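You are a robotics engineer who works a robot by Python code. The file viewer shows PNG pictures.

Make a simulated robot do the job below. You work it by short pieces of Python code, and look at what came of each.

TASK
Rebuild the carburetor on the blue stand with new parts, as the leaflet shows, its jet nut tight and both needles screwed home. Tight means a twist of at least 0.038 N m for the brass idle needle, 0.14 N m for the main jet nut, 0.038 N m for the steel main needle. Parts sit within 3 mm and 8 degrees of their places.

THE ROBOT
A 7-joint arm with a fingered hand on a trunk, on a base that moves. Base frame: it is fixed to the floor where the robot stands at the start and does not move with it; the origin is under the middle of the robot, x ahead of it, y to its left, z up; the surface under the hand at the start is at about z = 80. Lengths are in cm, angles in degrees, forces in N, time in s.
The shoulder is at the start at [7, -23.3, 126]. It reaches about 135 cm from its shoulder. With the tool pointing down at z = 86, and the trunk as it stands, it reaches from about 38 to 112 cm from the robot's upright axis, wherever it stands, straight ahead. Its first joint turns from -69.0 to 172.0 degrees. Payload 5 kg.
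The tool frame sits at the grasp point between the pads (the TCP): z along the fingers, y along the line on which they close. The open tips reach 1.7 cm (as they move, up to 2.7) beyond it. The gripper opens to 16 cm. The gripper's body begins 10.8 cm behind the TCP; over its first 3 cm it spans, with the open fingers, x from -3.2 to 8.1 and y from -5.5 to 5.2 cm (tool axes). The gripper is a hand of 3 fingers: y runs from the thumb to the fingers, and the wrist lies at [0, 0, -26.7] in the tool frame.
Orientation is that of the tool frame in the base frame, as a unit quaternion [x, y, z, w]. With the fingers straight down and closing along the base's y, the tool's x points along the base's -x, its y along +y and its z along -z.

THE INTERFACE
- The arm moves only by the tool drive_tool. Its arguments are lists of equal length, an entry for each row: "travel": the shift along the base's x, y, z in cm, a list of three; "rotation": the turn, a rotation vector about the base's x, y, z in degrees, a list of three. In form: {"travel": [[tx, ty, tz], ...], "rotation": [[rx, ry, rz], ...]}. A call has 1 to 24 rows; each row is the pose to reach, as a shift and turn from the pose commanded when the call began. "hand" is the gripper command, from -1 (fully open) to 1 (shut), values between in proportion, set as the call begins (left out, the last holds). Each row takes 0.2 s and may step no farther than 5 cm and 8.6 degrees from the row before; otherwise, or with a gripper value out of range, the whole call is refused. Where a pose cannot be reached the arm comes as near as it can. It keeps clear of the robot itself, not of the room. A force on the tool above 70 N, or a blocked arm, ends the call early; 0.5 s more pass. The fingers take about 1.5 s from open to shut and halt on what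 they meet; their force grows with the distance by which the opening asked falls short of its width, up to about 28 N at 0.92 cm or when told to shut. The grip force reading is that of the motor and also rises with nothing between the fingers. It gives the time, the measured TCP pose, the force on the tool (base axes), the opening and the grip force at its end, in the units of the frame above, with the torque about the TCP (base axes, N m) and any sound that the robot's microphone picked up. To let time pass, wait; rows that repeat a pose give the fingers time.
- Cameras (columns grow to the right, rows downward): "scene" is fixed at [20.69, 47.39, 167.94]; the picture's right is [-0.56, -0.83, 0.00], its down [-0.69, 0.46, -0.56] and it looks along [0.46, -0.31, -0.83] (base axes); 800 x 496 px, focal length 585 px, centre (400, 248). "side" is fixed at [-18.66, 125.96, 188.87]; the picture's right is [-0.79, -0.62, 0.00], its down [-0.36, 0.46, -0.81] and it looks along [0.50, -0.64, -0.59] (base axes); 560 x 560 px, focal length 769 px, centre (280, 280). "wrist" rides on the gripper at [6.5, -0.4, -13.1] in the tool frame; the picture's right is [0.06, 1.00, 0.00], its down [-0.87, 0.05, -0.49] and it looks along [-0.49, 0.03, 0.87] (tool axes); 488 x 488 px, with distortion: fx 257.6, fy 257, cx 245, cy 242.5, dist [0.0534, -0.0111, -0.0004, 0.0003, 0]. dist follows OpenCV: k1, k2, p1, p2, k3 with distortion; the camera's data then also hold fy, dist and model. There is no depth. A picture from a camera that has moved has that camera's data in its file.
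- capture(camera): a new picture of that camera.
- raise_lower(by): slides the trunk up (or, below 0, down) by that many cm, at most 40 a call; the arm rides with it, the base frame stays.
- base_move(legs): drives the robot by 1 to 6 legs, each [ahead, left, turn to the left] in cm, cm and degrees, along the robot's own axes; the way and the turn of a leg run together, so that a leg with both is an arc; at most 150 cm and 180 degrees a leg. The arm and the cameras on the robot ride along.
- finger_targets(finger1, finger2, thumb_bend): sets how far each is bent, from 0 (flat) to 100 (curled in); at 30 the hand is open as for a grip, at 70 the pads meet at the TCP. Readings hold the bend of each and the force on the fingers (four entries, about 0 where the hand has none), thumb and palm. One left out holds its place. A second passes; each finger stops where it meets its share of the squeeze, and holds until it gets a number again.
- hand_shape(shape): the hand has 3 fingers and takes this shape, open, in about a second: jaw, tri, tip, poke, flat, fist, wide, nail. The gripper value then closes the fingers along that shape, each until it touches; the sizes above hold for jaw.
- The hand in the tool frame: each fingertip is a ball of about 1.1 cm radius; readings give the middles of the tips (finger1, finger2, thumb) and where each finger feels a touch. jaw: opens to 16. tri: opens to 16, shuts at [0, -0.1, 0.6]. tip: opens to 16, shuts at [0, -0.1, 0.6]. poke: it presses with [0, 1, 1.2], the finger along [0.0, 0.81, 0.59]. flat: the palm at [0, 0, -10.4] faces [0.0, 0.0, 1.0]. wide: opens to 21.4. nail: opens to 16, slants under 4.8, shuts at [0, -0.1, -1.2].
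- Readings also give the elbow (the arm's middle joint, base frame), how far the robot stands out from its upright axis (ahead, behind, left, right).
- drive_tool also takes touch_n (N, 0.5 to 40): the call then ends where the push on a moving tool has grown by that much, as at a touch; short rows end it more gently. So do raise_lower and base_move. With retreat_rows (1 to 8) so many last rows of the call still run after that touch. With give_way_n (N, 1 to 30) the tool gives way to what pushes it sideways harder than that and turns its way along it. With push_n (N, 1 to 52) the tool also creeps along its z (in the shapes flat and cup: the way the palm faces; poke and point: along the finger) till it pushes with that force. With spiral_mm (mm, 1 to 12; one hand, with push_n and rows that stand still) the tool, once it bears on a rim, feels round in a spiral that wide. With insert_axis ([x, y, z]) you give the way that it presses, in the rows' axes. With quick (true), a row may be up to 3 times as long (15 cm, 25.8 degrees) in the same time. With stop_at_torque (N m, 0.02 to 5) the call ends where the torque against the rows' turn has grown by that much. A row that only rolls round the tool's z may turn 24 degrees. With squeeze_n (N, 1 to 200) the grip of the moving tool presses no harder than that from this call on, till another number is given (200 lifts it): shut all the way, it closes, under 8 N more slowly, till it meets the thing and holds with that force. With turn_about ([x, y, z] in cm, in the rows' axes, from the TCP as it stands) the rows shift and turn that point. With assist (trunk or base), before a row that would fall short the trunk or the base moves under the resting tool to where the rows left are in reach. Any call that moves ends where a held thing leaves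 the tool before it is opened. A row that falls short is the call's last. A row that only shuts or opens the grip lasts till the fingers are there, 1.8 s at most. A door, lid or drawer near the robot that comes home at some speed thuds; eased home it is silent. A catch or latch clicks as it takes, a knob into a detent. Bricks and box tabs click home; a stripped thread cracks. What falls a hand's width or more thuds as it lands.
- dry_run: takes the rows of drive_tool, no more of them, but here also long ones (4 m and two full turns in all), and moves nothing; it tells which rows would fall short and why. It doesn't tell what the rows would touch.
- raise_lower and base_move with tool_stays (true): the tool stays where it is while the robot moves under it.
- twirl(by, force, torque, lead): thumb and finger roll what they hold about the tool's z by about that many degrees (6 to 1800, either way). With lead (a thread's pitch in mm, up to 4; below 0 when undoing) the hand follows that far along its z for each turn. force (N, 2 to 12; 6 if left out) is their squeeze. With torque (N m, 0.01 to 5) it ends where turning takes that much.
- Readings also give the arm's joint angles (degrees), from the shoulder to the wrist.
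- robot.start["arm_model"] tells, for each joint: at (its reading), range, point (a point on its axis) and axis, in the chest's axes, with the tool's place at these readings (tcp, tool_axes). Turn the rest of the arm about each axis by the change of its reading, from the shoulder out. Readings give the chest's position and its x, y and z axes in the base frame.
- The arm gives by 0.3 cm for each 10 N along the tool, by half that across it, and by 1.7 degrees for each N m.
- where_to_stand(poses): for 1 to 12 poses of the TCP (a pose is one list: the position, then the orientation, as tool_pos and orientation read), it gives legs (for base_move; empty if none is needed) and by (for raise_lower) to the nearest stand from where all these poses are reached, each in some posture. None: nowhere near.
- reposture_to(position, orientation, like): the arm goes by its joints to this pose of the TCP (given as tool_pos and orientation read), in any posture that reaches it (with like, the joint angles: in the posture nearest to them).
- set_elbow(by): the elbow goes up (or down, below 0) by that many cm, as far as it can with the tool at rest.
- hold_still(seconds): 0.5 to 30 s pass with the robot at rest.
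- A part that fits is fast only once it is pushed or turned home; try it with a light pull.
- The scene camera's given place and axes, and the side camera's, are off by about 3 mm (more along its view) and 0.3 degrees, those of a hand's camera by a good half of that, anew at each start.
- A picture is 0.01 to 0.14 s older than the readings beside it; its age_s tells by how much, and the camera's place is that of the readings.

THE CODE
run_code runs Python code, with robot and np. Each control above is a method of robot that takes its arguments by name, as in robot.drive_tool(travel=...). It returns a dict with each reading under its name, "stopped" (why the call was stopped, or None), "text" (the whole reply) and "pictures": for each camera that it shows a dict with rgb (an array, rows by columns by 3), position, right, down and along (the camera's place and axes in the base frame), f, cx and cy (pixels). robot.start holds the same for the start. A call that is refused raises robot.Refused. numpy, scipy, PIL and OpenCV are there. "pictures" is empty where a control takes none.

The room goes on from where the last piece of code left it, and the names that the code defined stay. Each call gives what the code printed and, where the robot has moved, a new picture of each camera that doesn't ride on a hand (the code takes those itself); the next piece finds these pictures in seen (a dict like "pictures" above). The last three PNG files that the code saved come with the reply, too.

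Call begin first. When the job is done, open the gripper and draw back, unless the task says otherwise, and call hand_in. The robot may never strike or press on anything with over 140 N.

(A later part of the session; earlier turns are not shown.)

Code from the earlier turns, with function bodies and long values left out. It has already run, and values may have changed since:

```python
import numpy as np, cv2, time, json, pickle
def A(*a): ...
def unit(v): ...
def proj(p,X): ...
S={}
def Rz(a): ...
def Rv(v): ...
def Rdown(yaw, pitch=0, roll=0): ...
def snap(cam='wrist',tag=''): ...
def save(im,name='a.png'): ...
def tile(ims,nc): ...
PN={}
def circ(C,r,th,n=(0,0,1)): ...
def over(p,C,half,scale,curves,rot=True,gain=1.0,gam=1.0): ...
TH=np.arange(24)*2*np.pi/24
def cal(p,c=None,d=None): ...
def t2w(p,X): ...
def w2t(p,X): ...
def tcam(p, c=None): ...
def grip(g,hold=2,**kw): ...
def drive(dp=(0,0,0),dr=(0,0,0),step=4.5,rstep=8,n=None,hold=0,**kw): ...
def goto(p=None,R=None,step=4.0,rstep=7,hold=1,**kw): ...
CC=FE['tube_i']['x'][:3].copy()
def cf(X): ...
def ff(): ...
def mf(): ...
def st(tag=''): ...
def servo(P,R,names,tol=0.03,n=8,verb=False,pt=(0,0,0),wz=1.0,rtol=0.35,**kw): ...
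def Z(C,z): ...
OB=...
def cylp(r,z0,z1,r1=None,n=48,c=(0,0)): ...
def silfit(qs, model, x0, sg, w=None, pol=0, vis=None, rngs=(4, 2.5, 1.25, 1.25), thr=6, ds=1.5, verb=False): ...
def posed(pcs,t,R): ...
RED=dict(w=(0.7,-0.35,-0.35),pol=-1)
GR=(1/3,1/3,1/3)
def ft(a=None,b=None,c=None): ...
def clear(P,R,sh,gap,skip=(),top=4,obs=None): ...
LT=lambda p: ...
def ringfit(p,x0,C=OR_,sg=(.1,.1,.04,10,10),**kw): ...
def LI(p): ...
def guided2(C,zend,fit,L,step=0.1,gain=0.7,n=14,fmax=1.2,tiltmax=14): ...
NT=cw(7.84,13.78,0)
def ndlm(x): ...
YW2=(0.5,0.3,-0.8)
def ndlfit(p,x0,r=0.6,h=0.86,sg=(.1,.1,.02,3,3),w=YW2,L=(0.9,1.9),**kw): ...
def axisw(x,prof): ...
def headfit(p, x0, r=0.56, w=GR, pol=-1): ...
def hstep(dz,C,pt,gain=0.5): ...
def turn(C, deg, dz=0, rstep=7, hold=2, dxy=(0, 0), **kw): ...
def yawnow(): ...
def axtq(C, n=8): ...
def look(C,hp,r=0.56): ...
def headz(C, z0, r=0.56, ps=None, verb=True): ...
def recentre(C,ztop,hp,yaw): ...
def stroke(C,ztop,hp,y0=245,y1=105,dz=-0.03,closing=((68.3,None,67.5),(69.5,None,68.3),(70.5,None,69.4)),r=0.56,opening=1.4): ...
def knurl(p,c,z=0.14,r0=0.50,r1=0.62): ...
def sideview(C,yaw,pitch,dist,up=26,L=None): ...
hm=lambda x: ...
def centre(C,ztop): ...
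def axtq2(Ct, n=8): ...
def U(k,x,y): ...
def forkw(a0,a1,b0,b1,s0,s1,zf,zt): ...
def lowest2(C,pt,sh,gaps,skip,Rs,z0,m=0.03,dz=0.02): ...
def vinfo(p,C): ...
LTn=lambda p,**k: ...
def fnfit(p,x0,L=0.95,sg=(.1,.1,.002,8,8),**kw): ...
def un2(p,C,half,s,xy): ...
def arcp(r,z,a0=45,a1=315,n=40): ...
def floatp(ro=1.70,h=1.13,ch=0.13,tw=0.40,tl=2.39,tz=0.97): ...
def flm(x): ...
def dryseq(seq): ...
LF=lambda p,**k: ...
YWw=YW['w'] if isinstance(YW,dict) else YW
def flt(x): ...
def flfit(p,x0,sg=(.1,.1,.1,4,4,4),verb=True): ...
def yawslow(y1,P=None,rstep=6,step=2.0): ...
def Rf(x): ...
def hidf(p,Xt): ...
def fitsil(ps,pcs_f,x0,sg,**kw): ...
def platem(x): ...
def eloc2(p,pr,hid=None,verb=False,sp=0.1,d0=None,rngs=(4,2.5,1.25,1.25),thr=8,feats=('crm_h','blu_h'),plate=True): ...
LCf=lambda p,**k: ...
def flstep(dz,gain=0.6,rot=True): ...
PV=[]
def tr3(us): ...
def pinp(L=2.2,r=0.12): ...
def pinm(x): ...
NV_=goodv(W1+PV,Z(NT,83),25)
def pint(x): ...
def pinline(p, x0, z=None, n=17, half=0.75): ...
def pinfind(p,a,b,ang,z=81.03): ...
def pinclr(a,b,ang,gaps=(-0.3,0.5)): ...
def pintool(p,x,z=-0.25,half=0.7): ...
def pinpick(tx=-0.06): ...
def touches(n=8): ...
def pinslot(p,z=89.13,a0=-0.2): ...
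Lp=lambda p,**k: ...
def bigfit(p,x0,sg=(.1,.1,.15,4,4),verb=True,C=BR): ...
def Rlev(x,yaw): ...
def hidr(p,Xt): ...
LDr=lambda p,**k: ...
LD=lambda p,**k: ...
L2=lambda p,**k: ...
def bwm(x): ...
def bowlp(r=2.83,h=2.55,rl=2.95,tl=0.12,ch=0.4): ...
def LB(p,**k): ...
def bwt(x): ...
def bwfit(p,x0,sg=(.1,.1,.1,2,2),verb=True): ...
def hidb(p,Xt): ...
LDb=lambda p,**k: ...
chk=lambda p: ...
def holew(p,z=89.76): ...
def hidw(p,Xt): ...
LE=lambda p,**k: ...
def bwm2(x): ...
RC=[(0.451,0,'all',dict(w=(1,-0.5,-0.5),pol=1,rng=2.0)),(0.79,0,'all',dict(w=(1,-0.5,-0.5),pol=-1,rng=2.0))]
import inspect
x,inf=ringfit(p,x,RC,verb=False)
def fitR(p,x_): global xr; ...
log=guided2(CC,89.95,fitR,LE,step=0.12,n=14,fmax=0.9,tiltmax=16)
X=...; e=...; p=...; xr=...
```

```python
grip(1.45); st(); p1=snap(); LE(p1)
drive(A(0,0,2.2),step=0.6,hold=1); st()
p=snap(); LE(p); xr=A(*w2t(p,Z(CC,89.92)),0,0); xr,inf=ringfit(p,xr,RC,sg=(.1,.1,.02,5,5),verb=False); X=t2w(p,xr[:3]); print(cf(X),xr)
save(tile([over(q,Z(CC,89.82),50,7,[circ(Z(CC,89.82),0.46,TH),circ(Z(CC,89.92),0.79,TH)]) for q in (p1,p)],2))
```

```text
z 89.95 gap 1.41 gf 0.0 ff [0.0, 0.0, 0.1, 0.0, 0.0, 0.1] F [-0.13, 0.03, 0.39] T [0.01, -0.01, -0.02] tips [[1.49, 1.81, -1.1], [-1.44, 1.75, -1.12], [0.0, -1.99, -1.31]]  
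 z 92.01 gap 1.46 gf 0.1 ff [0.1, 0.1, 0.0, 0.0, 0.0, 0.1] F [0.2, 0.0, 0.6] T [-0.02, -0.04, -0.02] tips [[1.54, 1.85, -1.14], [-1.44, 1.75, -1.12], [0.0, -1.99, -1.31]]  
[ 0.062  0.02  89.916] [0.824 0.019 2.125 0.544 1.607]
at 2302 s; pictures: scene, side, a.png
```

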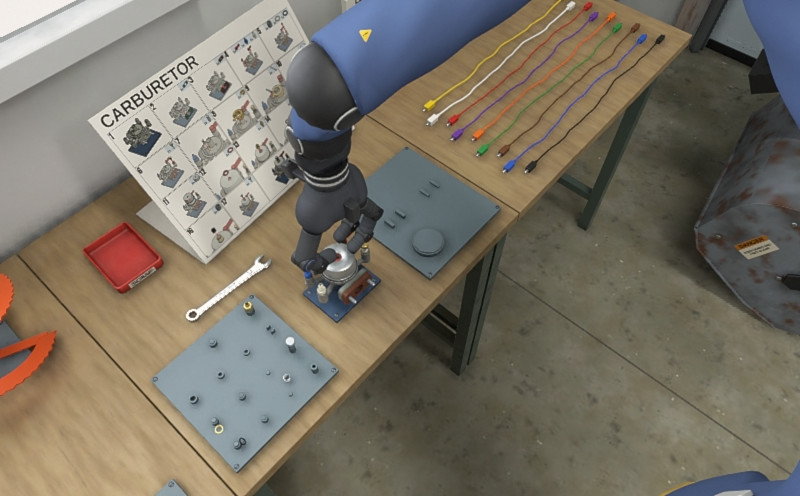

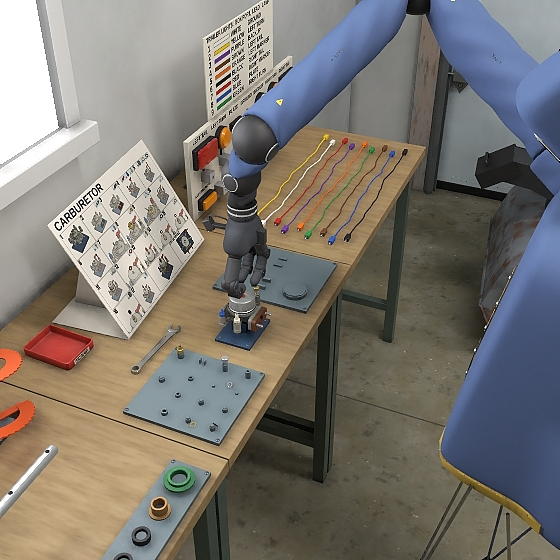

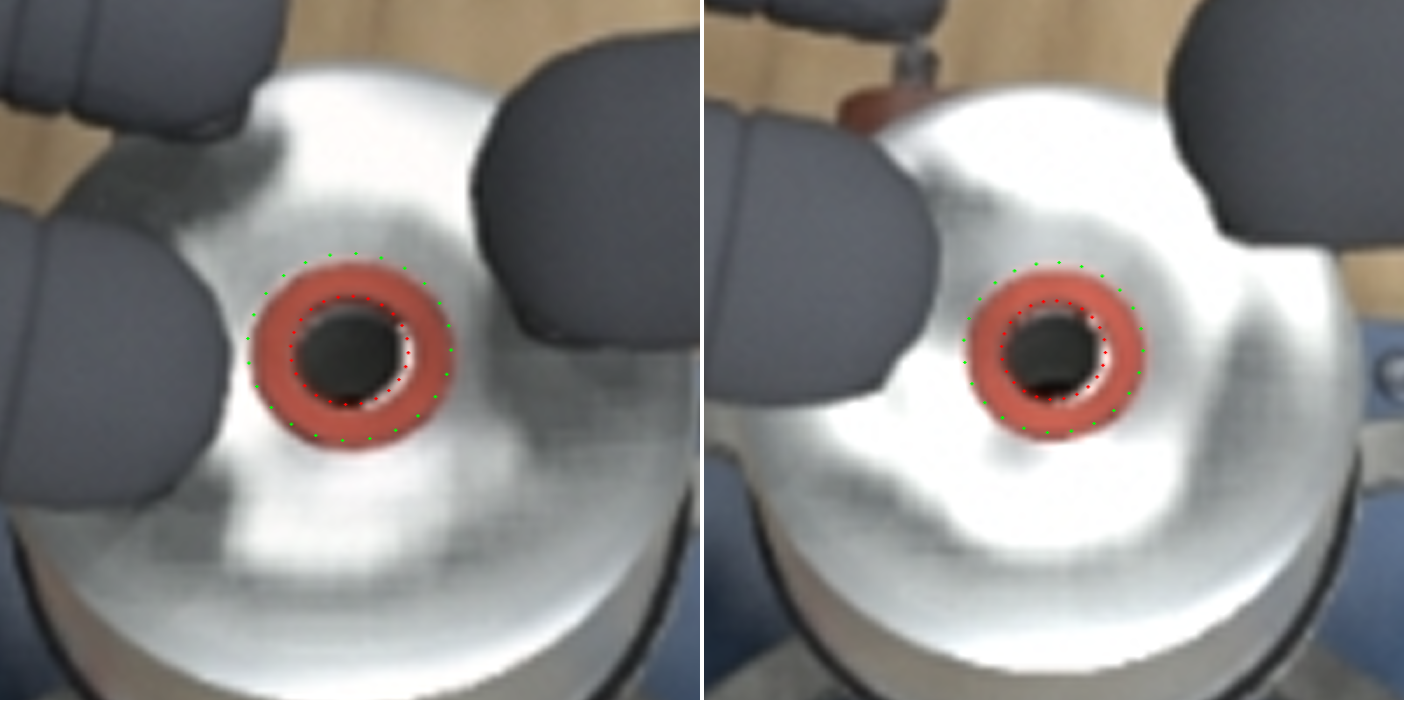

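```python
from PIL import Image
def toarr(i): return np.asarray(i) if not isinstance(i,np.ndarray) else i
print(type(PN[13]), toarr(PN[13]).shape)
import cv2
ims=[cv2.resize(toarr(PN[k]),(520,int(520*toarr(PN[k]).shape[0]/toarr(PN[k]).shape[1])),interpolation=cv2.INTER_CUBIC) for k in (12,13,14,15,16,17)]
save(tile(ims,3),'a.png')
print(type(NV_),len(NV_),type(PV),len(PV),NT)
vs=list(NV_.values()) if isinstance(NV_,dict) else list(NV_)
vs2=list(PV.values()) if isinstance(PV,dict) else list(PV)
ims=[]
for q in vs+vs2:
    try:
        c=np.ravel(proj(q,Z(NT,83.0)))
        if 30<c[0]<458 and 30<c[1]<458: ims.append(toarr(over(q,Z(NT,83.0),35,5,[circ(Z(NT,83.9),0.4,TH)])))
    except Exception as e: print(e)
print(len(ims))
save(tile(ims[:12],4),'b.png')
```

```text
<class 'numpy.ndarray'> (585, 720, 3)
<class 'list'> 11 <class 'list'> 3 [72.814 42.795  0.   ]
14
at 2302 s; pictures: a.png, b.png
```

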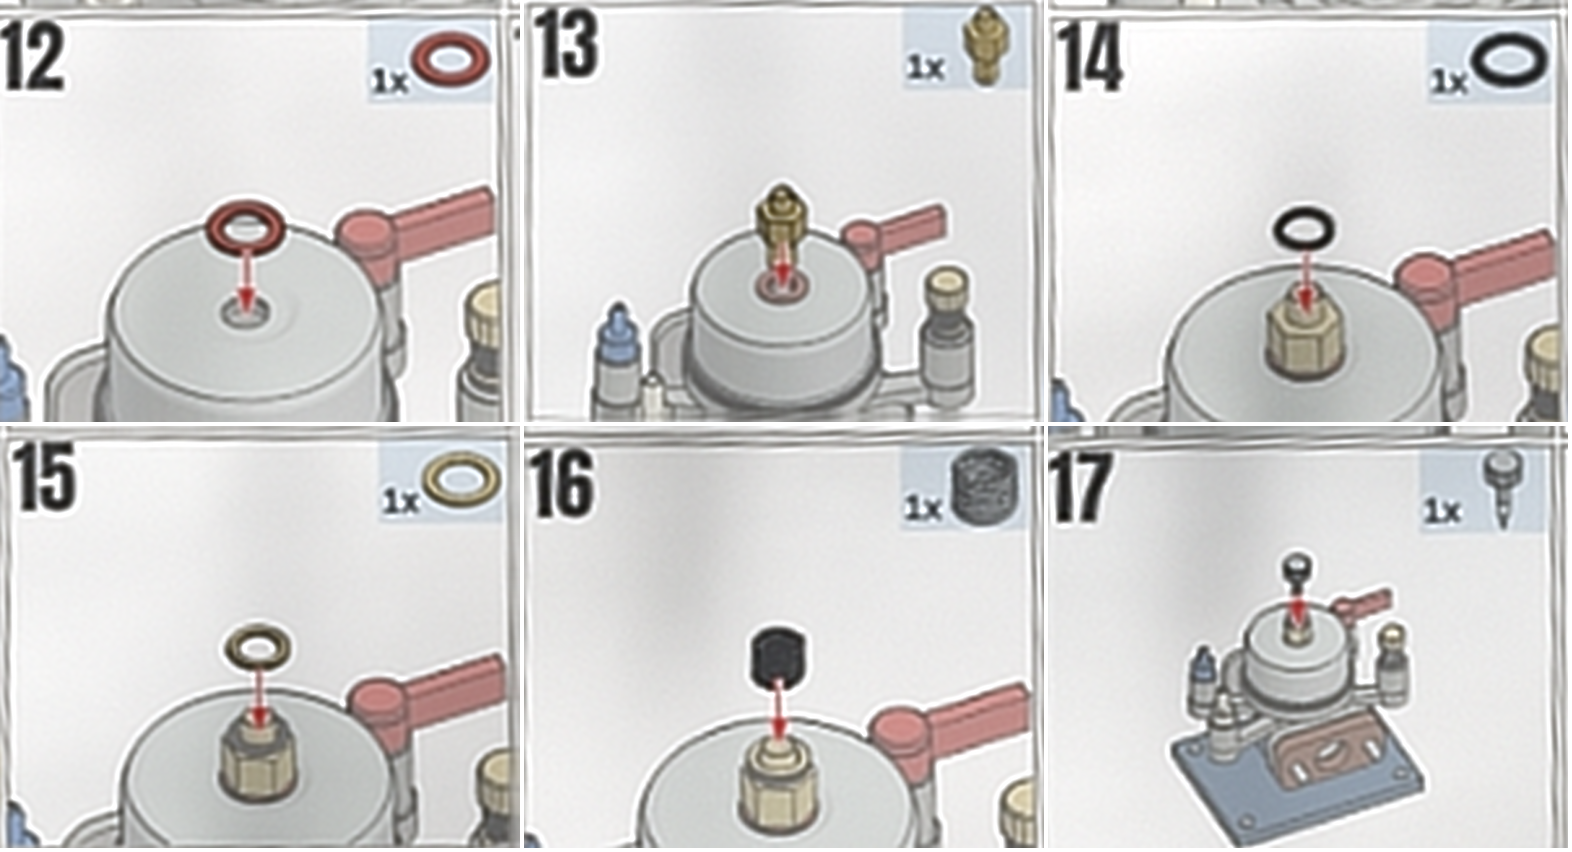

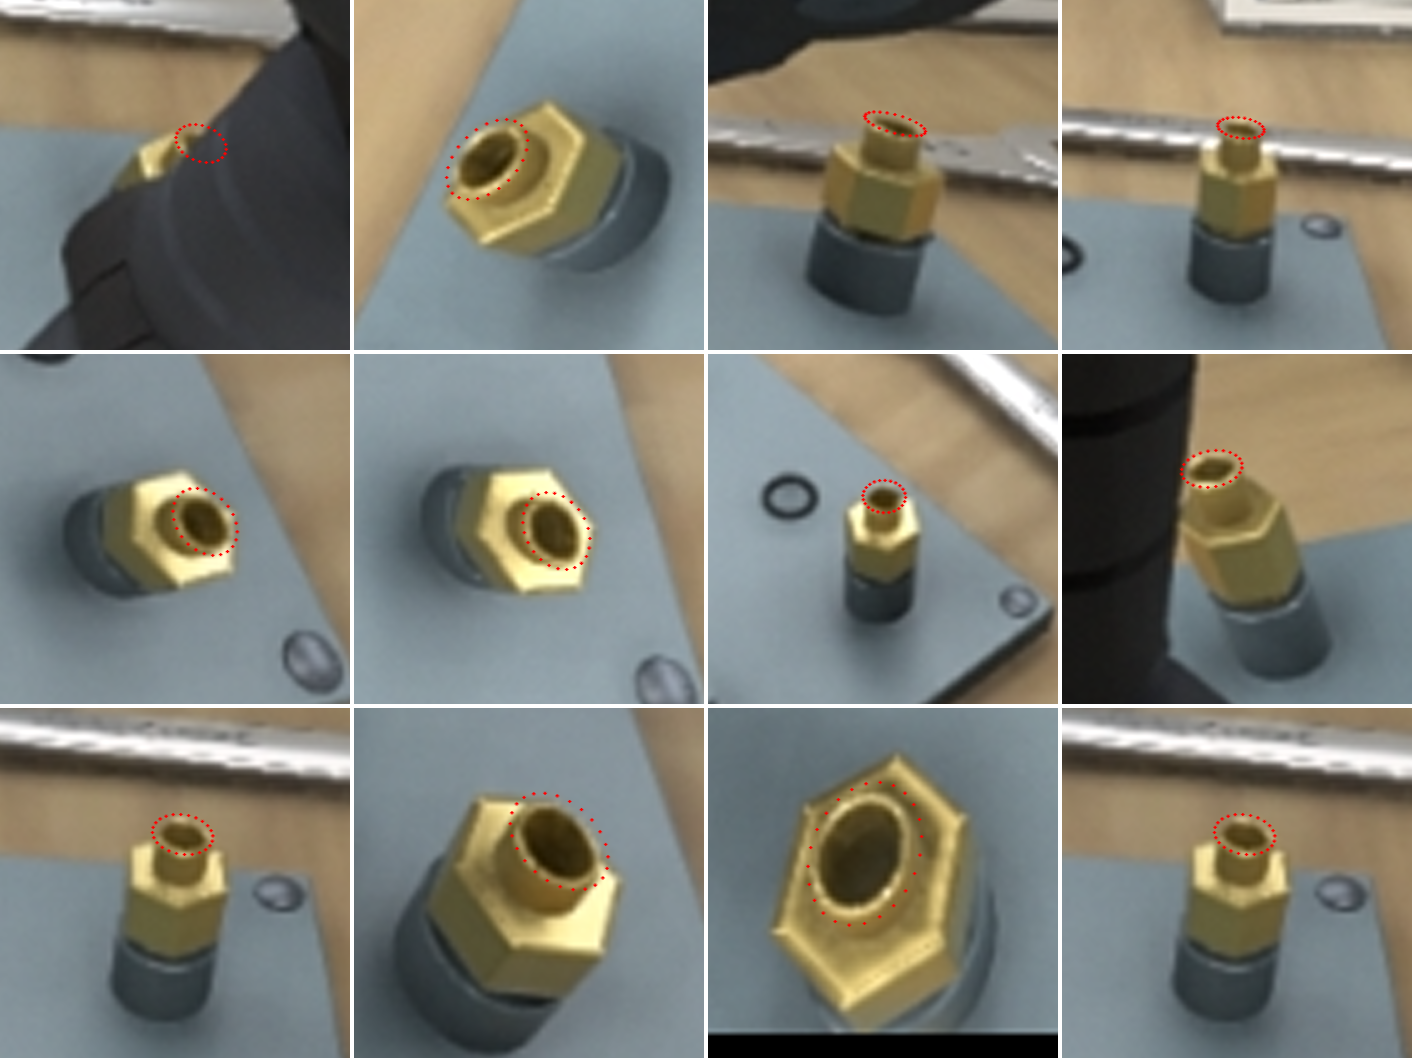

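```python
print(YWw, YW2, GR, RED)
vs=list(NV_)+list(PV)
vv=[]
for q in vs:
    c=np.ravel(proj(cal(q),Z(NT,83.0)))
    if 30<c[0]<458 and 30<c[1]<458: vv.append(q)
def hexp(af,z0,z1,a=0,ch=0.0):
    t=np.radians(a+30+60*np.arange(6)); r=af/np.sqrt(3)
    return np.vstack([np.c_[r*np.cos(t),r*np.sin(t),np.full(6,z)] for z in (z0,z1)])
def nutm(x):
    # x: pos of hex top centre, hex angle, tilts, af, hex h, neck r, neck h
    return posed([hexp(x[6],-x[7],0),cylp(x[8],0,x[9])],x[:3],Rv(A(x[4],x[5],0))@Rz(x[3]))
print(cylp(0.3,0,1).shape, np.array(posed([cylp(.3,0,1)],A(0,0,0),np.eye(3))).shape)
sel=[vv[i] for i in (1,4,5,6,8,9,11)]
res=[]
for a in (0,15,30,45):
    x0=A(NT[0],NT[1],83.3,a,0,0,1.3,1.0,0.35,0.55)
    try:
        xx,inf=silfit([cal(q) for q in sel],nutm,x0,A(.1,.1,.1,15,2,2,.05,.1,.05,.1),w=YWw,pol=-1)
        print(xx.round(3), type(inf), (inf.keys() if isinstance(inf,dict) else np.shape(inf)))
    except Exception as e:
        import traceback; traceback.print_exc(); break
```

```text
(0.5, 0.3, -0.8) (0.5, 0.3, -0.8) (0.3333333333333333, 0.3333333333333333, 0.3333333333333333) {'w': (0.7, -0.35, -0.35), 'pol': -1}
(96, 3) (1, 96, 3)
[ 72.824  42.778  83.29  -15.33    0.143   0.229   1.265   1.027   0.354   0.553] <class 'dict'> dict_keys(['n', 'inl', 'med', 'sd', 'X'])
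[72.831 42.775 83.319 15.597 -1.573 -4.136  1.174  1.23   0.391  0.482] <class 'dict'> dict_keys(['n', 'inl', 'med', 'sd', 'X'])
[72.822 42.778 83.289 44.441  0.117  0.086  1.266  1.023  0.373  0.529] <class 'dict'> dict_keys(['n', 'inl', 'med', 'sd', 'X'])
[72.824 42.778 83.289 44.622  0.168  0.218  1.265  1.026  0.357  0.549] <class 'dict'> dict_keys(['n', 'inl', 'med', 'sd', 'X'])
at 2302 s; pictures: none, as the robot has not moved
```

```python
NX=xx.copy(); print(inf['n'],inf['inl'],inf['med'],inf['sd'])
def hexcurves(c,ang,af=1.28,h=1.03,nr=0.36,nh=0.55,R_=np.eye(3)):
    H=hexp(af,-h,0,ang)@R_.T+c; cs=[]
    e=[]
    for k in (0,6):
        for i in range(6): e.append(np.linspace(H[k+i],H[k+(i+1)%6],6))
    cs.append(np.vstack(e)); cs.append(circ(c+R_@A(0,0,nh),nr,TH)); return cs
save(tile([toarr(over(q,Z(NT,83.0),32,6,hexcurves(NX[:3],NX[3])+[circ(Z(NT,82.1),0.76,TH)])) for q in [vv[i] for i in (1,2,3,4,6,8,9,10)]],4))
```

```text
405 351 0.14119458148715244 [0.002 0.002 0.005 0.251 0.215 0.22  0.003 0.009 0.02  0.033]
at 2302 s; pictures: a.png
```

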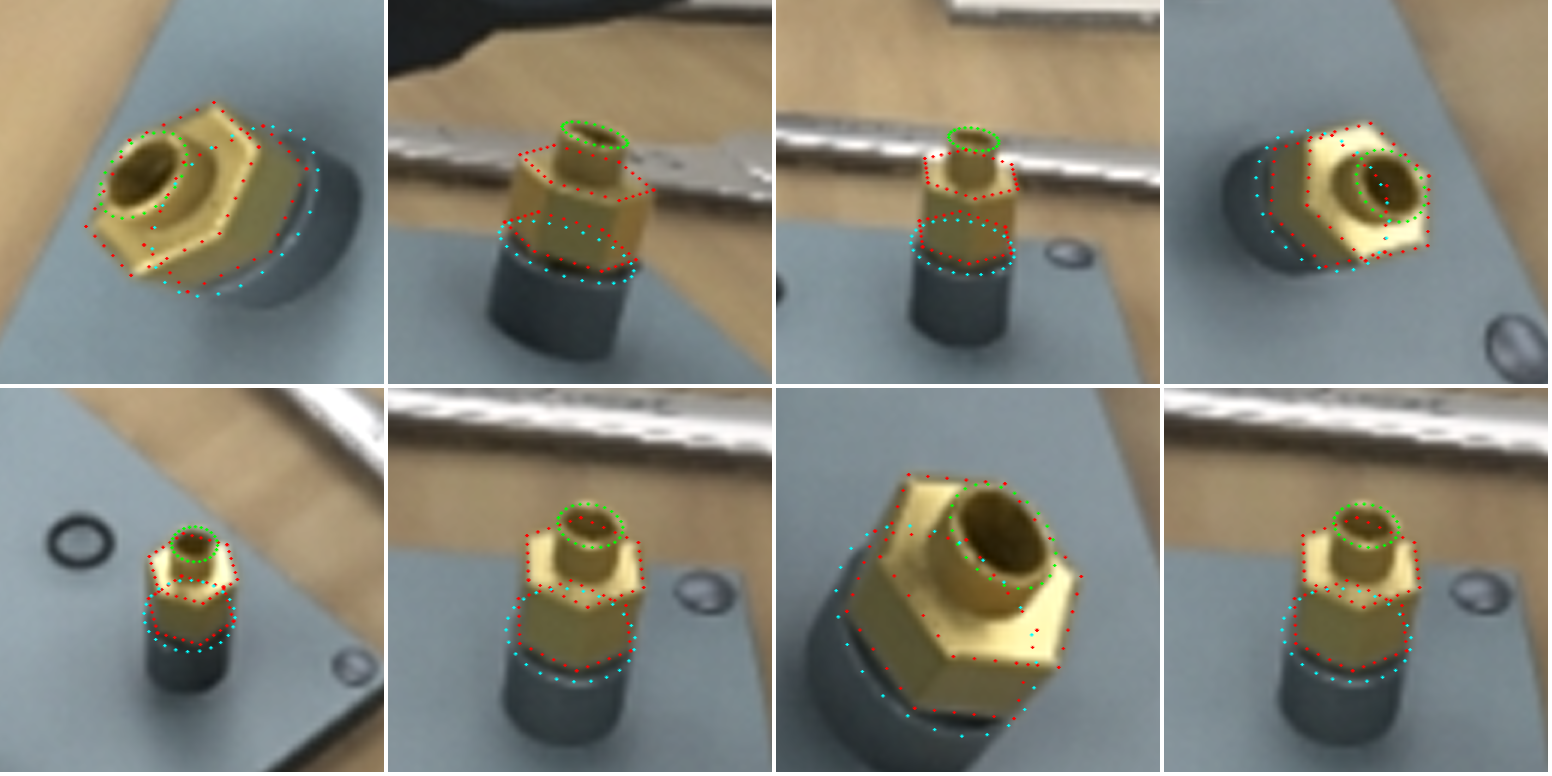

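```python
NT=A(NX[0],NX[1],0)
P=S['cp'].copy(); goto(A(P[0],P[1],95),step=2.5)
yawslow(134.6,Z(NT,95),rstep=8,step=3); goto(Z(NT,89),step=3); st()
print({k:v for k,v in S['r'].items() if k not in('text','pictures')})
for t in ((62,62,62),(66,66,64),(69,69,66),(71,71,67),(73,73,67)):
    r=ft(*t); print(t,[r.get(k) for k in r if 'bend' in k],end=''); st()
```

```text
z 88.8 gap 1.46 gf 0.1 ff [0.0, 0.0, 0.0, 0.1, 0.0, 0.0] F [0.8, -0.5, 0.6] T [0.01, 0.01, 0.01] tips [[1.54, 1.85, -1.14], [-1.44, 1.75, -1.12], [0.0, -1.99, -1.31]]  
{'stopped': None, 'time': 2306.6, 'tool_pos': [72.84, 42.89, 88.8], 'orientation': [0.923, -0.385, -0.001, 0.0], 'wrist_force': [0.8, -0.5, 0.6], 'torque': [0.01, 0.01, 0.01], 'finger_gap': 1.46, 'gripper_force': 0.1, 'shape': 'nail', 'bend': [72.0, 72.0, 57.0], 'finger forces': [0.0, 0.0, 0.0, 0.1, 0.0, 0.0], 'fingertips': [[1.54, 1.85, -1.14], [-1.44, 1.75, -1.12], [0.0, -1.99, -1.31]], 'joint angles': [113.9, -1.3, -118.6, 89.7, -60.9, 23.9, -44.0], 'elbow': [56.91, 5.65, 142.02], "joints allow a turn about the tool's z of": [220.0, -140.0], 'trunk travel left (down, up)': [-59.8, 34.2], 'robot x, y, heading': [-1.97, 24.87, -0.3], 'stands out': [81.9, 28.0, 28.0, 31.3], 'chest position': [-1.24, 24.76, 120.64], 'chest axes': [[1.0, -0.0077, -0.0048], [0.0077, 1.0, 0.0011], [0.0048, -0.0011, 1.0]]}
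(62, 62, 62) [[73.0, 73.0, 62.0]] z 88.77 gap 1.79 gf 0.2 ff [0.0, 0.0, 0.0, 0.0, 0.0, 0.0] F [-0.02, 0.09, -0.16] T [-0.03, 0.01, -0.01] tips [[1.54, 1.31, -0.89], [-1.5, 1.23, -0.9], [0.05, -1.64, -0.82]]  
(66, 66, 64) [[75.0, 75.0, 64.0]] z 88.77 gap 1.0 gf 0.1 ff [0.1, 0.0, 0.0, 0.0, 0.1, 0.0] F [0.14, 0.06, 0.06] T [-0.01, 0.02, -0.01] tips [[1.49, 0.72, -0.92], [-1.45, 0.59, -0.9], [0.01, -1.29, -0.69]]  
(69, 69, 66) [[76.0, 76.0, 66.0]] z 88.77 gap 0.56 gf 0.2 ff [0.0, 0.0, 0.1, 0.0, 0.1, 0.0] F [-0.03, 0.01, 0.04] T [0.02, -0.03, 0.0] tips [[1.49, 0.33, -0.68], [-1.56, 0.27, -0.69], [-0.02, -1.08, -0.63]]  
(71, 71, 67) [[75.0, 75.0, 66.0]] z 88.77 gap 0.46 gf 0.0 ff [0.0, 0.0, 0.1, 0.0, 0.0, 0.0] F [0.05, 0.07, -0.2] T [-0.02, 0.0, -0.02] tips [[1.49, 0.21, -0.42], [-1.52, 0.22, -0.51], [-0.04, -1.06, -0.32]]  
(73, 73, 67) [[75.0, 75.0, 66.0]] z 88.77 gap 0.54 gf 0.0 ff [0.0, 0.0, 0.1, 0.0, 0.1, 0.1] F [0.06, 0.07, 0.36] T [-0.03, 0.0, 0.03] tips [[1.49, 0.21, -0.23], [-1.52, 0.13, -0.19], [0.04, -1.23, -0.08]]
at 2313 s; pictures: scene, side
```

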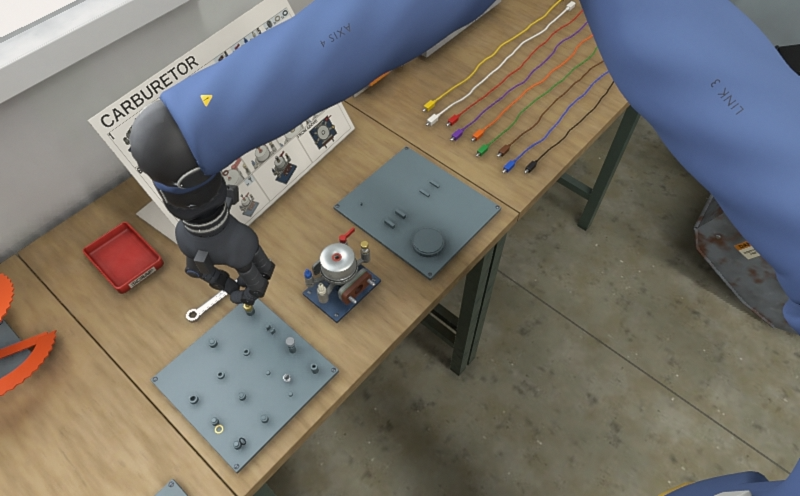

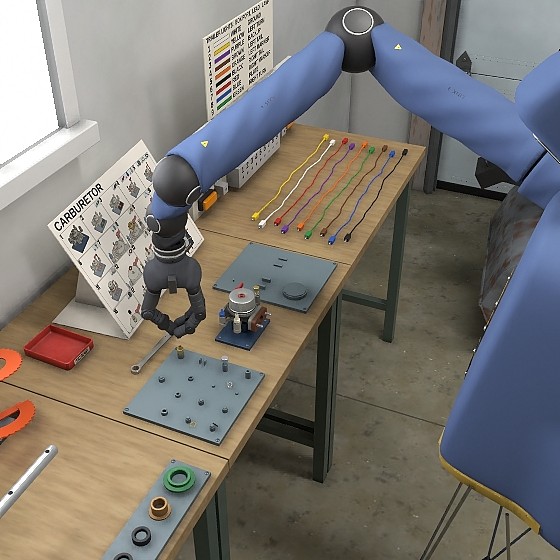

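```python
grip(1.6,hold=5); st()
print([k for k in OB]) if isinstance(OB,dict) else print([o[0] for o in OB])
pn=A(0,0.467,-1.42)   # hex top centre in the tool frame
for y in (14.6,74.6,134.6,194.6,254.6):
    R=Rdown(y); print(y,clear(Z(NT,83.29)-R@pn,R,'nail',1.6,skip=('tray1','bench'),top=4))
```

```text
z 88.77 gap 1.61 gf 0.1 ff [0.0, 0.0, 0.0, 0.1, 0.1, 0.0] F [-0.08, -0.19, -0.06] T [0.01, -0.01, 0.03] tips [[1.49, 1.92, -1.06], [-1.47, 1.84, -1.25], [-0.06, -2.01, -1.31]]  
['barL', 'barR', 'bar3', 'lpeg', 'scr', 'plate', 'flange', 'studL', 'studR', 'rim', 'deck', 'tube', 'seat', 'pCRM', 'pBLU', 'pIDL', 'nIDL', 'pLEV', 'nLEV', 'bflange', 'tray1', 'tray2', 'steelN', 'bench', 'leverC', 'hubC', 'p1', 'p2', 'p3', 'p4', 'p5', 'p6', 'p7', 'sp2', 'fnH', 'nut', 'cH', 'bH', 'cradle', 'crmC', 'crmN', 'bluC', 'bluN', 'idlS', 'idlW', 'brH', 'idlN', 'forkP', 'forkM', 'floatC', 'nutN', 'pinC', 'ped', 'ringC', 'bowlC']
14.6 [(0.23, 'nut', 0), (0.59, 'nutN', 0), (2.28, 'cradle', 0), (2.94, 'p1', 0)]
74.6 [(0.23, 'nut', 1), (0.59, 'nutN', 1), (0.78, 'cradle', 0), (2.63, 'fnH', 1)]
134.6 [(0.24, 'nut', 1), (0.6, 'nutN', 1), (0.78, 'cradle', 1), (3.36, 'pBLU', 0)]
194.6 [(0.26, 'nut', 1), (0.62, 'nutN', 1), (1.64, 'p1', 2), (2.28, 'cradle', 1)]
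254.6 [(0.25, 'nut', 0), (0.61, 'nutN', 0), (1.25, 'cradle', 2), (2.16, 'fnH', 2)]
at 2315 s; pictures: scene, side
```

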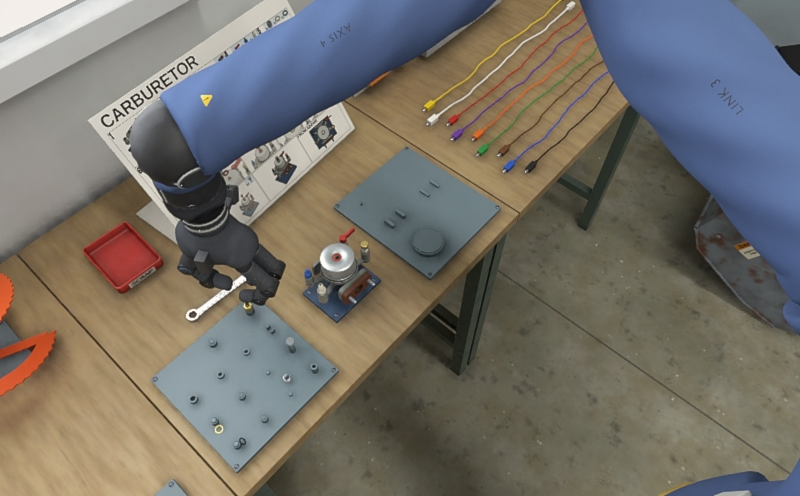

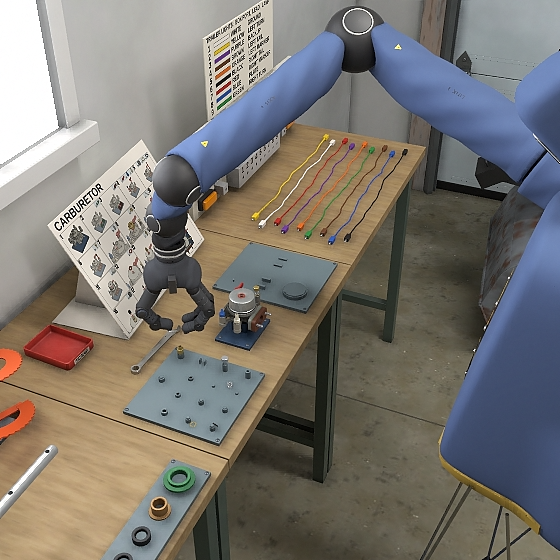

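```python
R=Rdown(194.6); yawslow(194.6,Z(NT,83.29)-R@A(0,0.467,2.5),rstep=8,step=2)
p=servo(Z(NT,83.29),R,LT,pt=A(0,0.467,1.0),tol=0.04,wz=0.5)
p=snap(); print(LT(p)); print(w2t(p,Z(NT,83.29)))
save(over(p,Z(NT,83.0),60,8,hexcurves(NX[:3],NX[3])))
```

```text
servo end [ 0.014  0.01  -0.021] [-0.264 -0.018  0.172] it 1 n 2
2
[0.015 0.46  1.02 ]
at 2318 s; pictures: scene, side, a.png
```

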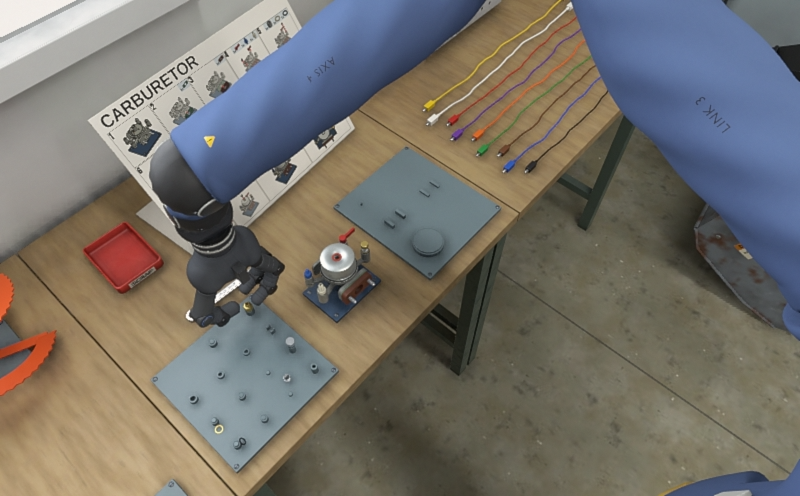

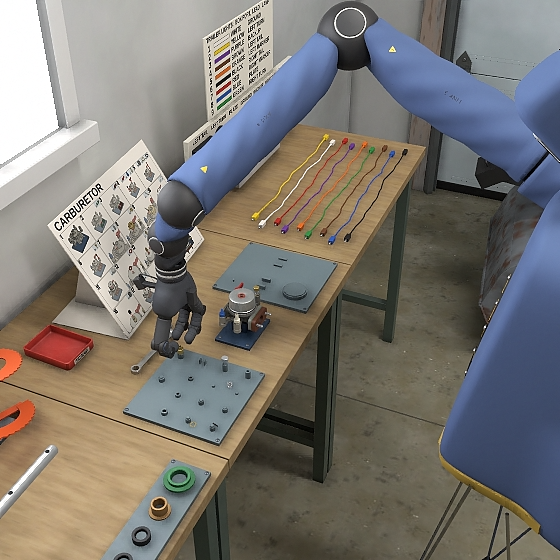

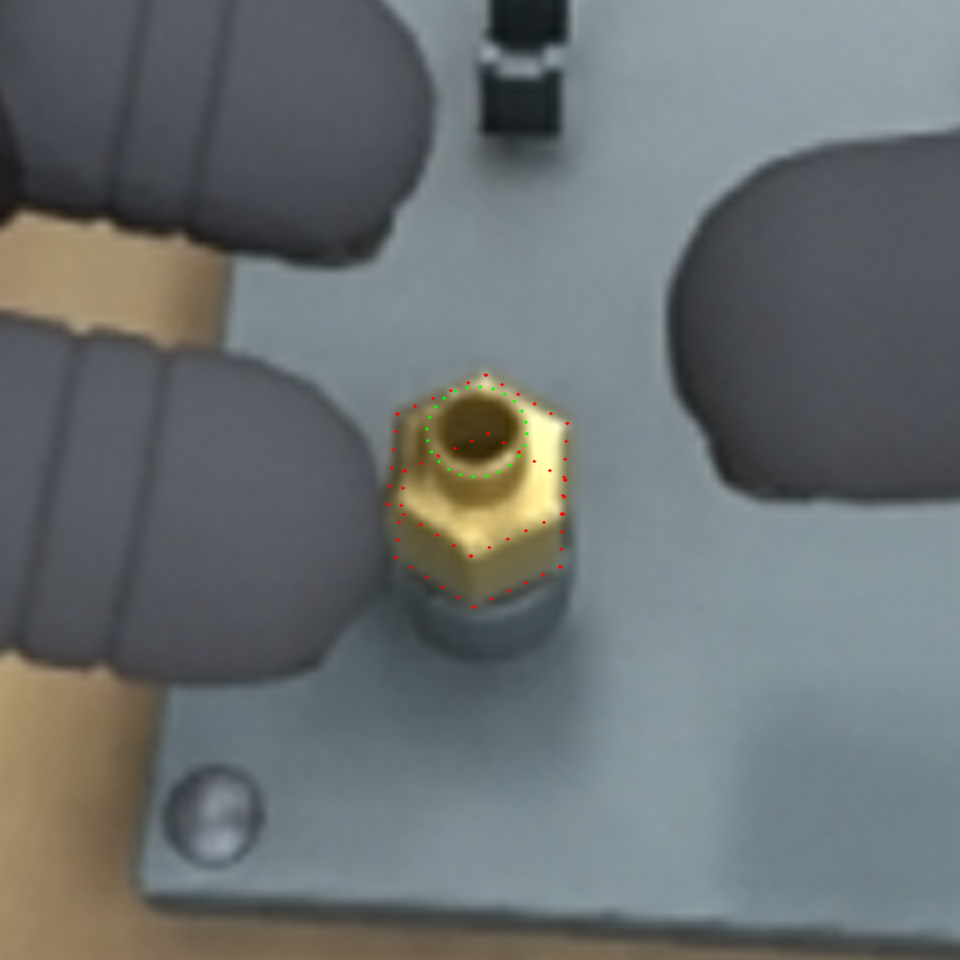

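```python
from scipy.optimize import least_squares
from scipy.ndimage import map_coordinates, gaussian_filter
FL=np.diag([1.,-1,-1])
def fingermask(p,uv,X,m=0.08):
    # True where the point X (tool frame) is hidden by a fingertip or its last link
    q=tcam(p); o=q['position']; hid=np.zeros(len(X),bool)
    for t,r,s in zip(p['tips'],(1.05,1.05,1.25),(1,1,-1)):
        for k in np.linspace(0,3,7):
            c=A(t)+k*(A(0,s*0.93,-0.36) if p['shape']=='nail' else A(0,s*0.25,-0.97))
            d=X-o; L=np.linalg.norm(d,axis=1); u=d/L[:,None]; tt=np.clip(u@(c-o),0,L-0.05)
            hid|=np.linalg.norm(o+u*tt[:,None]-c,axis=1)<r+m
    return hid
def snap2():
    p=snap(); p['tips']=S['r']['fingertips']; p['shape']=S['r']['shape']; return p
def efit(p,q,fun,x0,sg,rngs=(2.5,1.5,1.0),thr=5,occl=True):
    x=A(x0).astype(float).copy(); x0=x.copy(); sg=A(sg); im=p['rgb'].astype(float)
    for rng in rngs:
        X,T,W,pol,keep=fun(x); uv=proj(q,X)
        if occl: keep=keep&~fingermask(p,uv,X)
        t=proj(q,X+T*0.01)-uv; t/=np.linalg.norm(t,axis=1)[:,None]+1e-12; n=np.c_[t[:,1],-t[:,0]]
        s=np.arange(-rng-0.75,rng+0.76,0.25); pts=uv[:,None]+s[None,:,None]*n[:,None]
        pr=np.stack([map_coordinates(im[...,c],[pts[...,1],pts[...,0]],order=1,mode='nearest') for c in range(3)],-1)
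        g=(pr[:,4:]-pr[:,:-4]); sm=s[2:-2]
        gm=np.where(pol[:,None]==0,np.linalg.norm(g,axis=2)/1.73,pol[:,None]*np.einsum('nsc,nc->ns',g,W))
        sc=gm*np.exp(-0.5*(sm/(rng*1.2))**2); i=sc.argmax(1); ok=keep&(i>0)&(i<len(sm)-1); i=np.clip(i,1,len(sm)-2); a=np.arange(len(i))
        y0,y1,y2=gm[a,i-1],gm[a,i],gm[a,i+1]; ok&=(y1>thr)&(y1>=y0-0.5)&(y1>=y2-0.5); den=y0-2*y1+y2; off=np.clip(np.where(den<-1e-6,0.5*(y0-y2)/np.minimum(den,-1e-6),0),-1,1)
        tg=uv+(sm[i]+off*0.25)[:,None]*n
        def res(z):
            r=((proj(q,fun(z)[0])-tg)*n).sum(1)[ok]/0.35
            r=np.sign(r)*np.sqrt(np.log1p(r*r))
            return np.r_[r,(z-x0)/sg]
        x=least_squares(res,x,x_scale=sg,max_nfev=15).x
    r=((proj(q,fun(x)[0])-tg)*n).sum(1)
    return x,dict(n=int(ok.sum()),inl=int((ok&(abs(r)<0.5)).sum()),uv=proj(q,fun(x)[0])[keep],tg=tg[ok],med=float(np.median(abs(r[ok]))) if ok.any() else 9)
NUT=dict(af=1.275,h=1.02,nr=0.355,nh=0.58,hr=0.27,sr=0.40,sl=1.36)
def nutR(x): return Rv(A(x[4],x[5],0))@FL@Rz(x[3])
def nutfun(campos,x0,stem=False,N=NUT,Rf=nutR):
    # fixed choice of points for the pose x0; x=(hex top centre, hex angle, tilt x, tilt y)
    R0=Rf(x0); c=R0.T@(campos-x0[:3]); v=unit(A(c[0],c[1],0)); X=[];T=[];P=[];K=[]
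    H=hexp(N['af'],-N['h'],0)
    def hidneck(Y):
        d=c-Y; return any(np.hypot(*(Y+d*(z-Y[2])/d[2])[:2])<N['nr']+0.05 for z in np.linspace(max(Y[2],0)+0.01,N['nh'],6))
    for i in range(6):
        for k in (6,0):
            a,b=H[k+i],H[k+(i+1)%6]; nn=unit(A(*(a+b)[:2],0))
            if k==0 and nn@v<0.3: continue
            for f in np.linspace(0.15,0.85,6):
                Y=a+(b-a)*f; X.append(Y);T.append(unit(b-a));P.append(0);K.append(k==0 or not hidneck(Y))
    for th in np.radians(np.arange(0,360,15)):
        u=A(np.cos(th),np.sin(th),0); tt=A(-u[1],u[0],0)
        X.append(u*N['hr']+A(0,0,N['nh']));T.append(tt);P.append(0);K.append(True)
        if u@v<-0.2: X.append(u*N['nr']+A(0,0,N['nh']));T.append(tt);P.append(0);K.append(True)
        if u@v>0.3: X.append(u*N['nr']);T.append(tt);P.append(0);K.append(True)
        if stem and u@v>0.3: X.append(u*N['sr']+A(0,0,-N['h']-N['sl']));T.append(tt);P.append(0);K.append(True)
    X,T,P,K=map(np.array,(X,T,P,K)); W=np.tile(GR,(len(X),1))
    return lambda x:(X@Rf(x).T+x[:3],T@Rf(x).T,W,P,K)
def nutfit(p,x0,sg=(.1,.1,.05,8,3,3),stem=False,**kw):
    q=tcam(p); return efit(p,q,nutfun(q['position'],A(x0),stem),x0,sg,**kw)
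def showfit(p,inf,half=40,sc=8,c=None):
    c=inf['uv'].mean(0) if c is None else c; c0=np.round(c).astype(int)-half
    im=cv2.warpAffine(p['rgb'],np.array([[sc,0,-(c0[0]-0.5)*sc-0.5],[0,sc,-(c0[1]-0.5)*sc-0.5]],float),(2*half*sc,2*half*sc),flags=cv2.INTER_CUBIC)
    for pts,col in ((inf['uv'],(255,0,0)),(inf['tg'],(0,255,0))):
        for u in pts: cv2.circle(im,tuple(np.round((u-c0+0.5)*sc-0.5).astype(int).tolist()),1,col,-1)
    return np.ascontiguousarray(im[::-1,::-1])
p=snap2(); xn_,inf=nutfit(p,A(0.015,0.46,1.02,30,0,0)); print(xn_,inf['n'],inf['inl'],inf['med'])
save(showfit(p,inf,30,12))
```

```text
[ 0.011  0.471  1.029 28.84  -0.999 -0.262] 59 53 0.18266350947410223
at 2318 s; pictures: a.png
```

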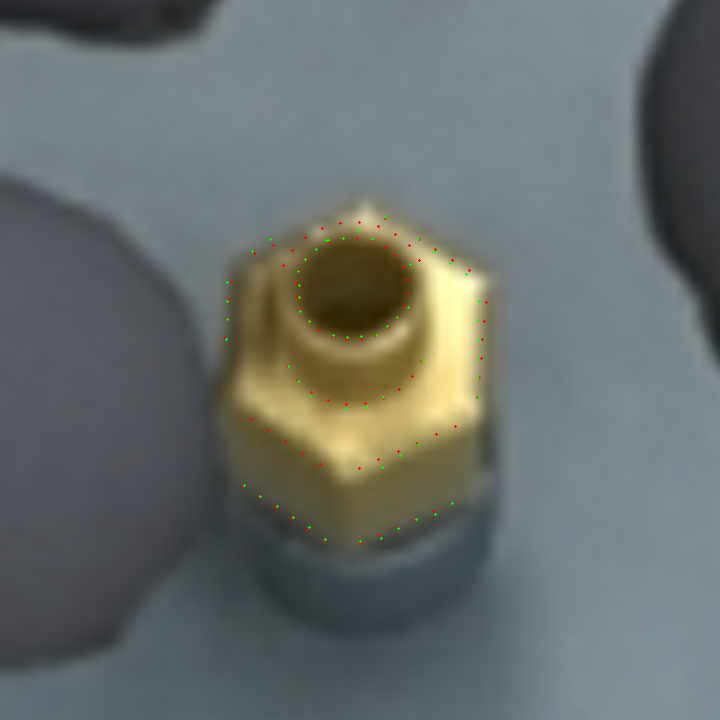

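```python
def nutservo(x,pt,tol=0.03,n=6,wz=0.6,sg=(.1,.1,.05,8,1,1),zfun=None):
    for i in range(n):
        p=snap2(); x,inf=nutfit(p,x,sg=sg); e=x[:3]-A(pt); print('  nut',x.round(2),inf['inl'],[ff()[k] for k in (0,1,4)])
        if np.linalg.norm(e*A(1,1,wz))<tol or i==n-1: break
        d=e*0.8; drive(S['cR']@d,step=0.6,hold=1); x=x.copy(); x[:3]-=d
    p['fit']=inf; return p,x
drive(A(0,0,-1.2),step=0.6,hold=1); xn_[2]-=1.2
p,xn_=nutservo(xn_,(0,0.467,-0.3),tol=0.08)
drive(A(0,0,-1.0),step=0.5,hold=1); xn_[2]-=1.0
p,xn_=nutservo(xn_,(0,0.467,-1.42),tol=0.04); LT(p); print(w2t(p,Z(NT,83.29)))
i1=showfit(p,p['fit'],40,8)
grip(0.75,hold=3); st(); p,xn_=nutservo(xn_,(0,0.467,-1.42),tol=0.04,n=1)
save(tile([i1,showfit(p,p['fit'],40,8)],2))
```

```text
nut [ 0.03  0.45 -0.14 30.32 -0.42  0.42] 41 [0.0, 0.0, 0.0]
  nut [-0.04  0.49 -0.27 34.1  -0.17  0.2 ] 46 [0.0, 0.0, 0.0]
  nut [-0.1   0.44 -1.24 30.5  -0.19 -0.01] 45 [0.0, 0.0, 0.0]
  nut [-0.04  0.48 -1.35 33.17 -0.74  0.07] 44 [0.0, 0.0, 0.0]
  nut [ 0.    0.53 -1.39 29.74 -0.57  0.23] 45 [0.1, 0.0, 0.0]
  nut [ 0.06  0.45 -1.39 30.51 -0.73  0.38] 39 [0.0, 0.1, 0.0]
  nut [-0.07  0.46 -1.41 28.98 -0.92  0.3 ] 54 [0.1, 0.0, 0.0]
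  nut [-0.02  0.45 -1.38 30.68 -0.33  0.08] 49 [0.1, 0.0, 0.1]
[ 0.079  0.442 -1.601]
 z 81.67 gap 0.73 gf 0.1 ff [0.0, 0.0, 0.0, 0.0, 0.1, 0.0] F [0.16, -0.05, -0.16] T [0.02, 0.0, 0.0] tips [[1.51, 1.37, -1.17], [-1.5, 1.39, -1.11], [0.03, -1.4, -1.26]]  
  nut [-0.04  0.44 -1.4  30.07 -0.36  0.47] 40 [0.0, 0.0, 0.1]
at 2325 s; pictures: scene, side, a.png
```

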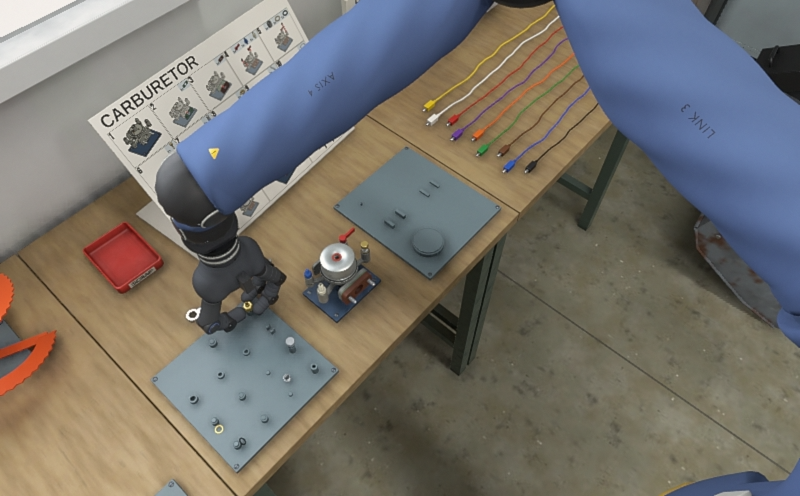

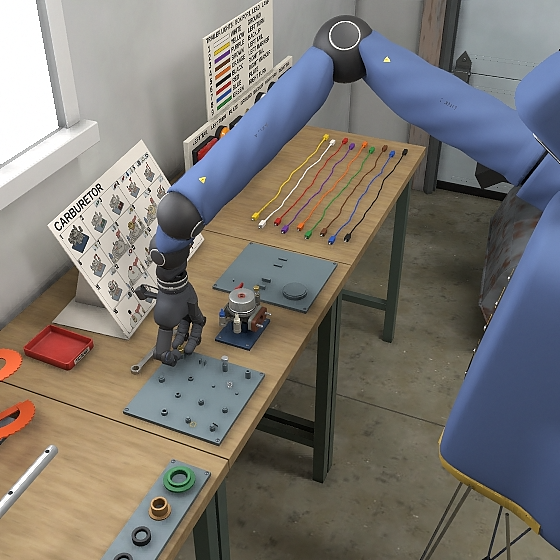

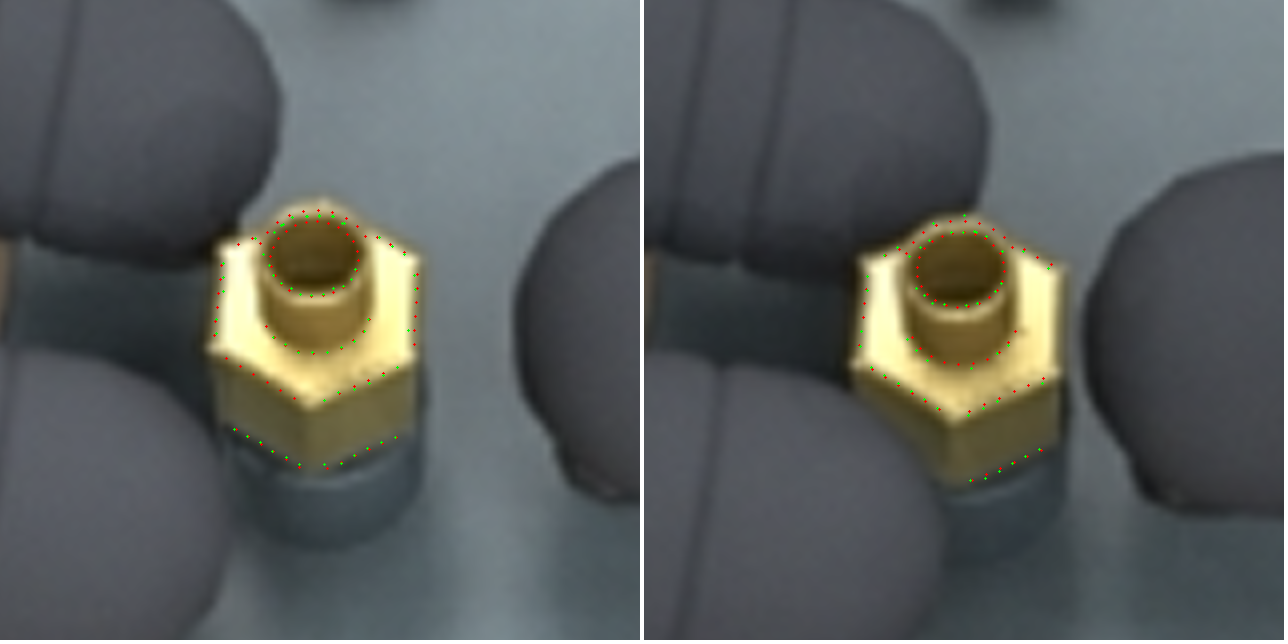

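```python
def nutservo2(x,pt,ztop,L,tol=0.03,n=6,wz=0.5,gain=0.7,sg=(.15,.15,.004,8,1,1)):
    for i in range(n):
        p=snap2(); k=L(p); x=x.copy(); zz=w2t(p,Z(t2w(p,x[:3]),ztop))[2]; o=tcam(p)['position']; x[:3]=o+(x[:3]-o)*(zz-o[2])/(x[2]-o[2])
        x,inf=nutfit(p,x,sg=sg); e=x[:3]-A(pt); print('  nut',x.round(2),inf['inl'],k,[ff()[k] for k in (0,1,4)],S['r']['tool_pos'][2])
        if np.linalg.norm(e*A(1,1,wz))<tol or i==n-1: break
        d=e*gain; drive(S['cR']@d,step=0.6,hold=1); x[:3]-=d
    p['fit']=inf; return p,x
p,xn_=nutservo2(xn_,(0,0.467,-1.42),83.29,LT,tol=0.04)
save(showfit(p,p['fit'],40,8))
```

```text
nut [ 0.07  0.43 -1.6  30.64 -0.02  0.27] 38 3 [0.0, 0.0, 0.1] 81.67
  nut [ 0.06  0.4  -1.51 30.55  0.19 -0.14] 42 4 [0.0, 0.0, 0.0] 81.83
  nut [-0.05  0.46 -1.36 28.56  0.57 -0.48] 44 2 [0.1, 0.0, 0.0] 82.0
  nut [ 0.05  0.52 -1.42 35.31  0.3  -0.16] 40 3 [0.0, 0.1, 0.0] 81.94
  nut [ 0.03  0.51 -1.43 32.64  0.53 -0.17] 44 3 [0.1, 0.0, 0.0] 81.93
  nut [-0.05  0.43 -1.41 31.67  0.15  0.13] 44 2 [0.0, 0.0, 0.0] 81.94
at 2328 s; pictures: scene, side, a.png
```

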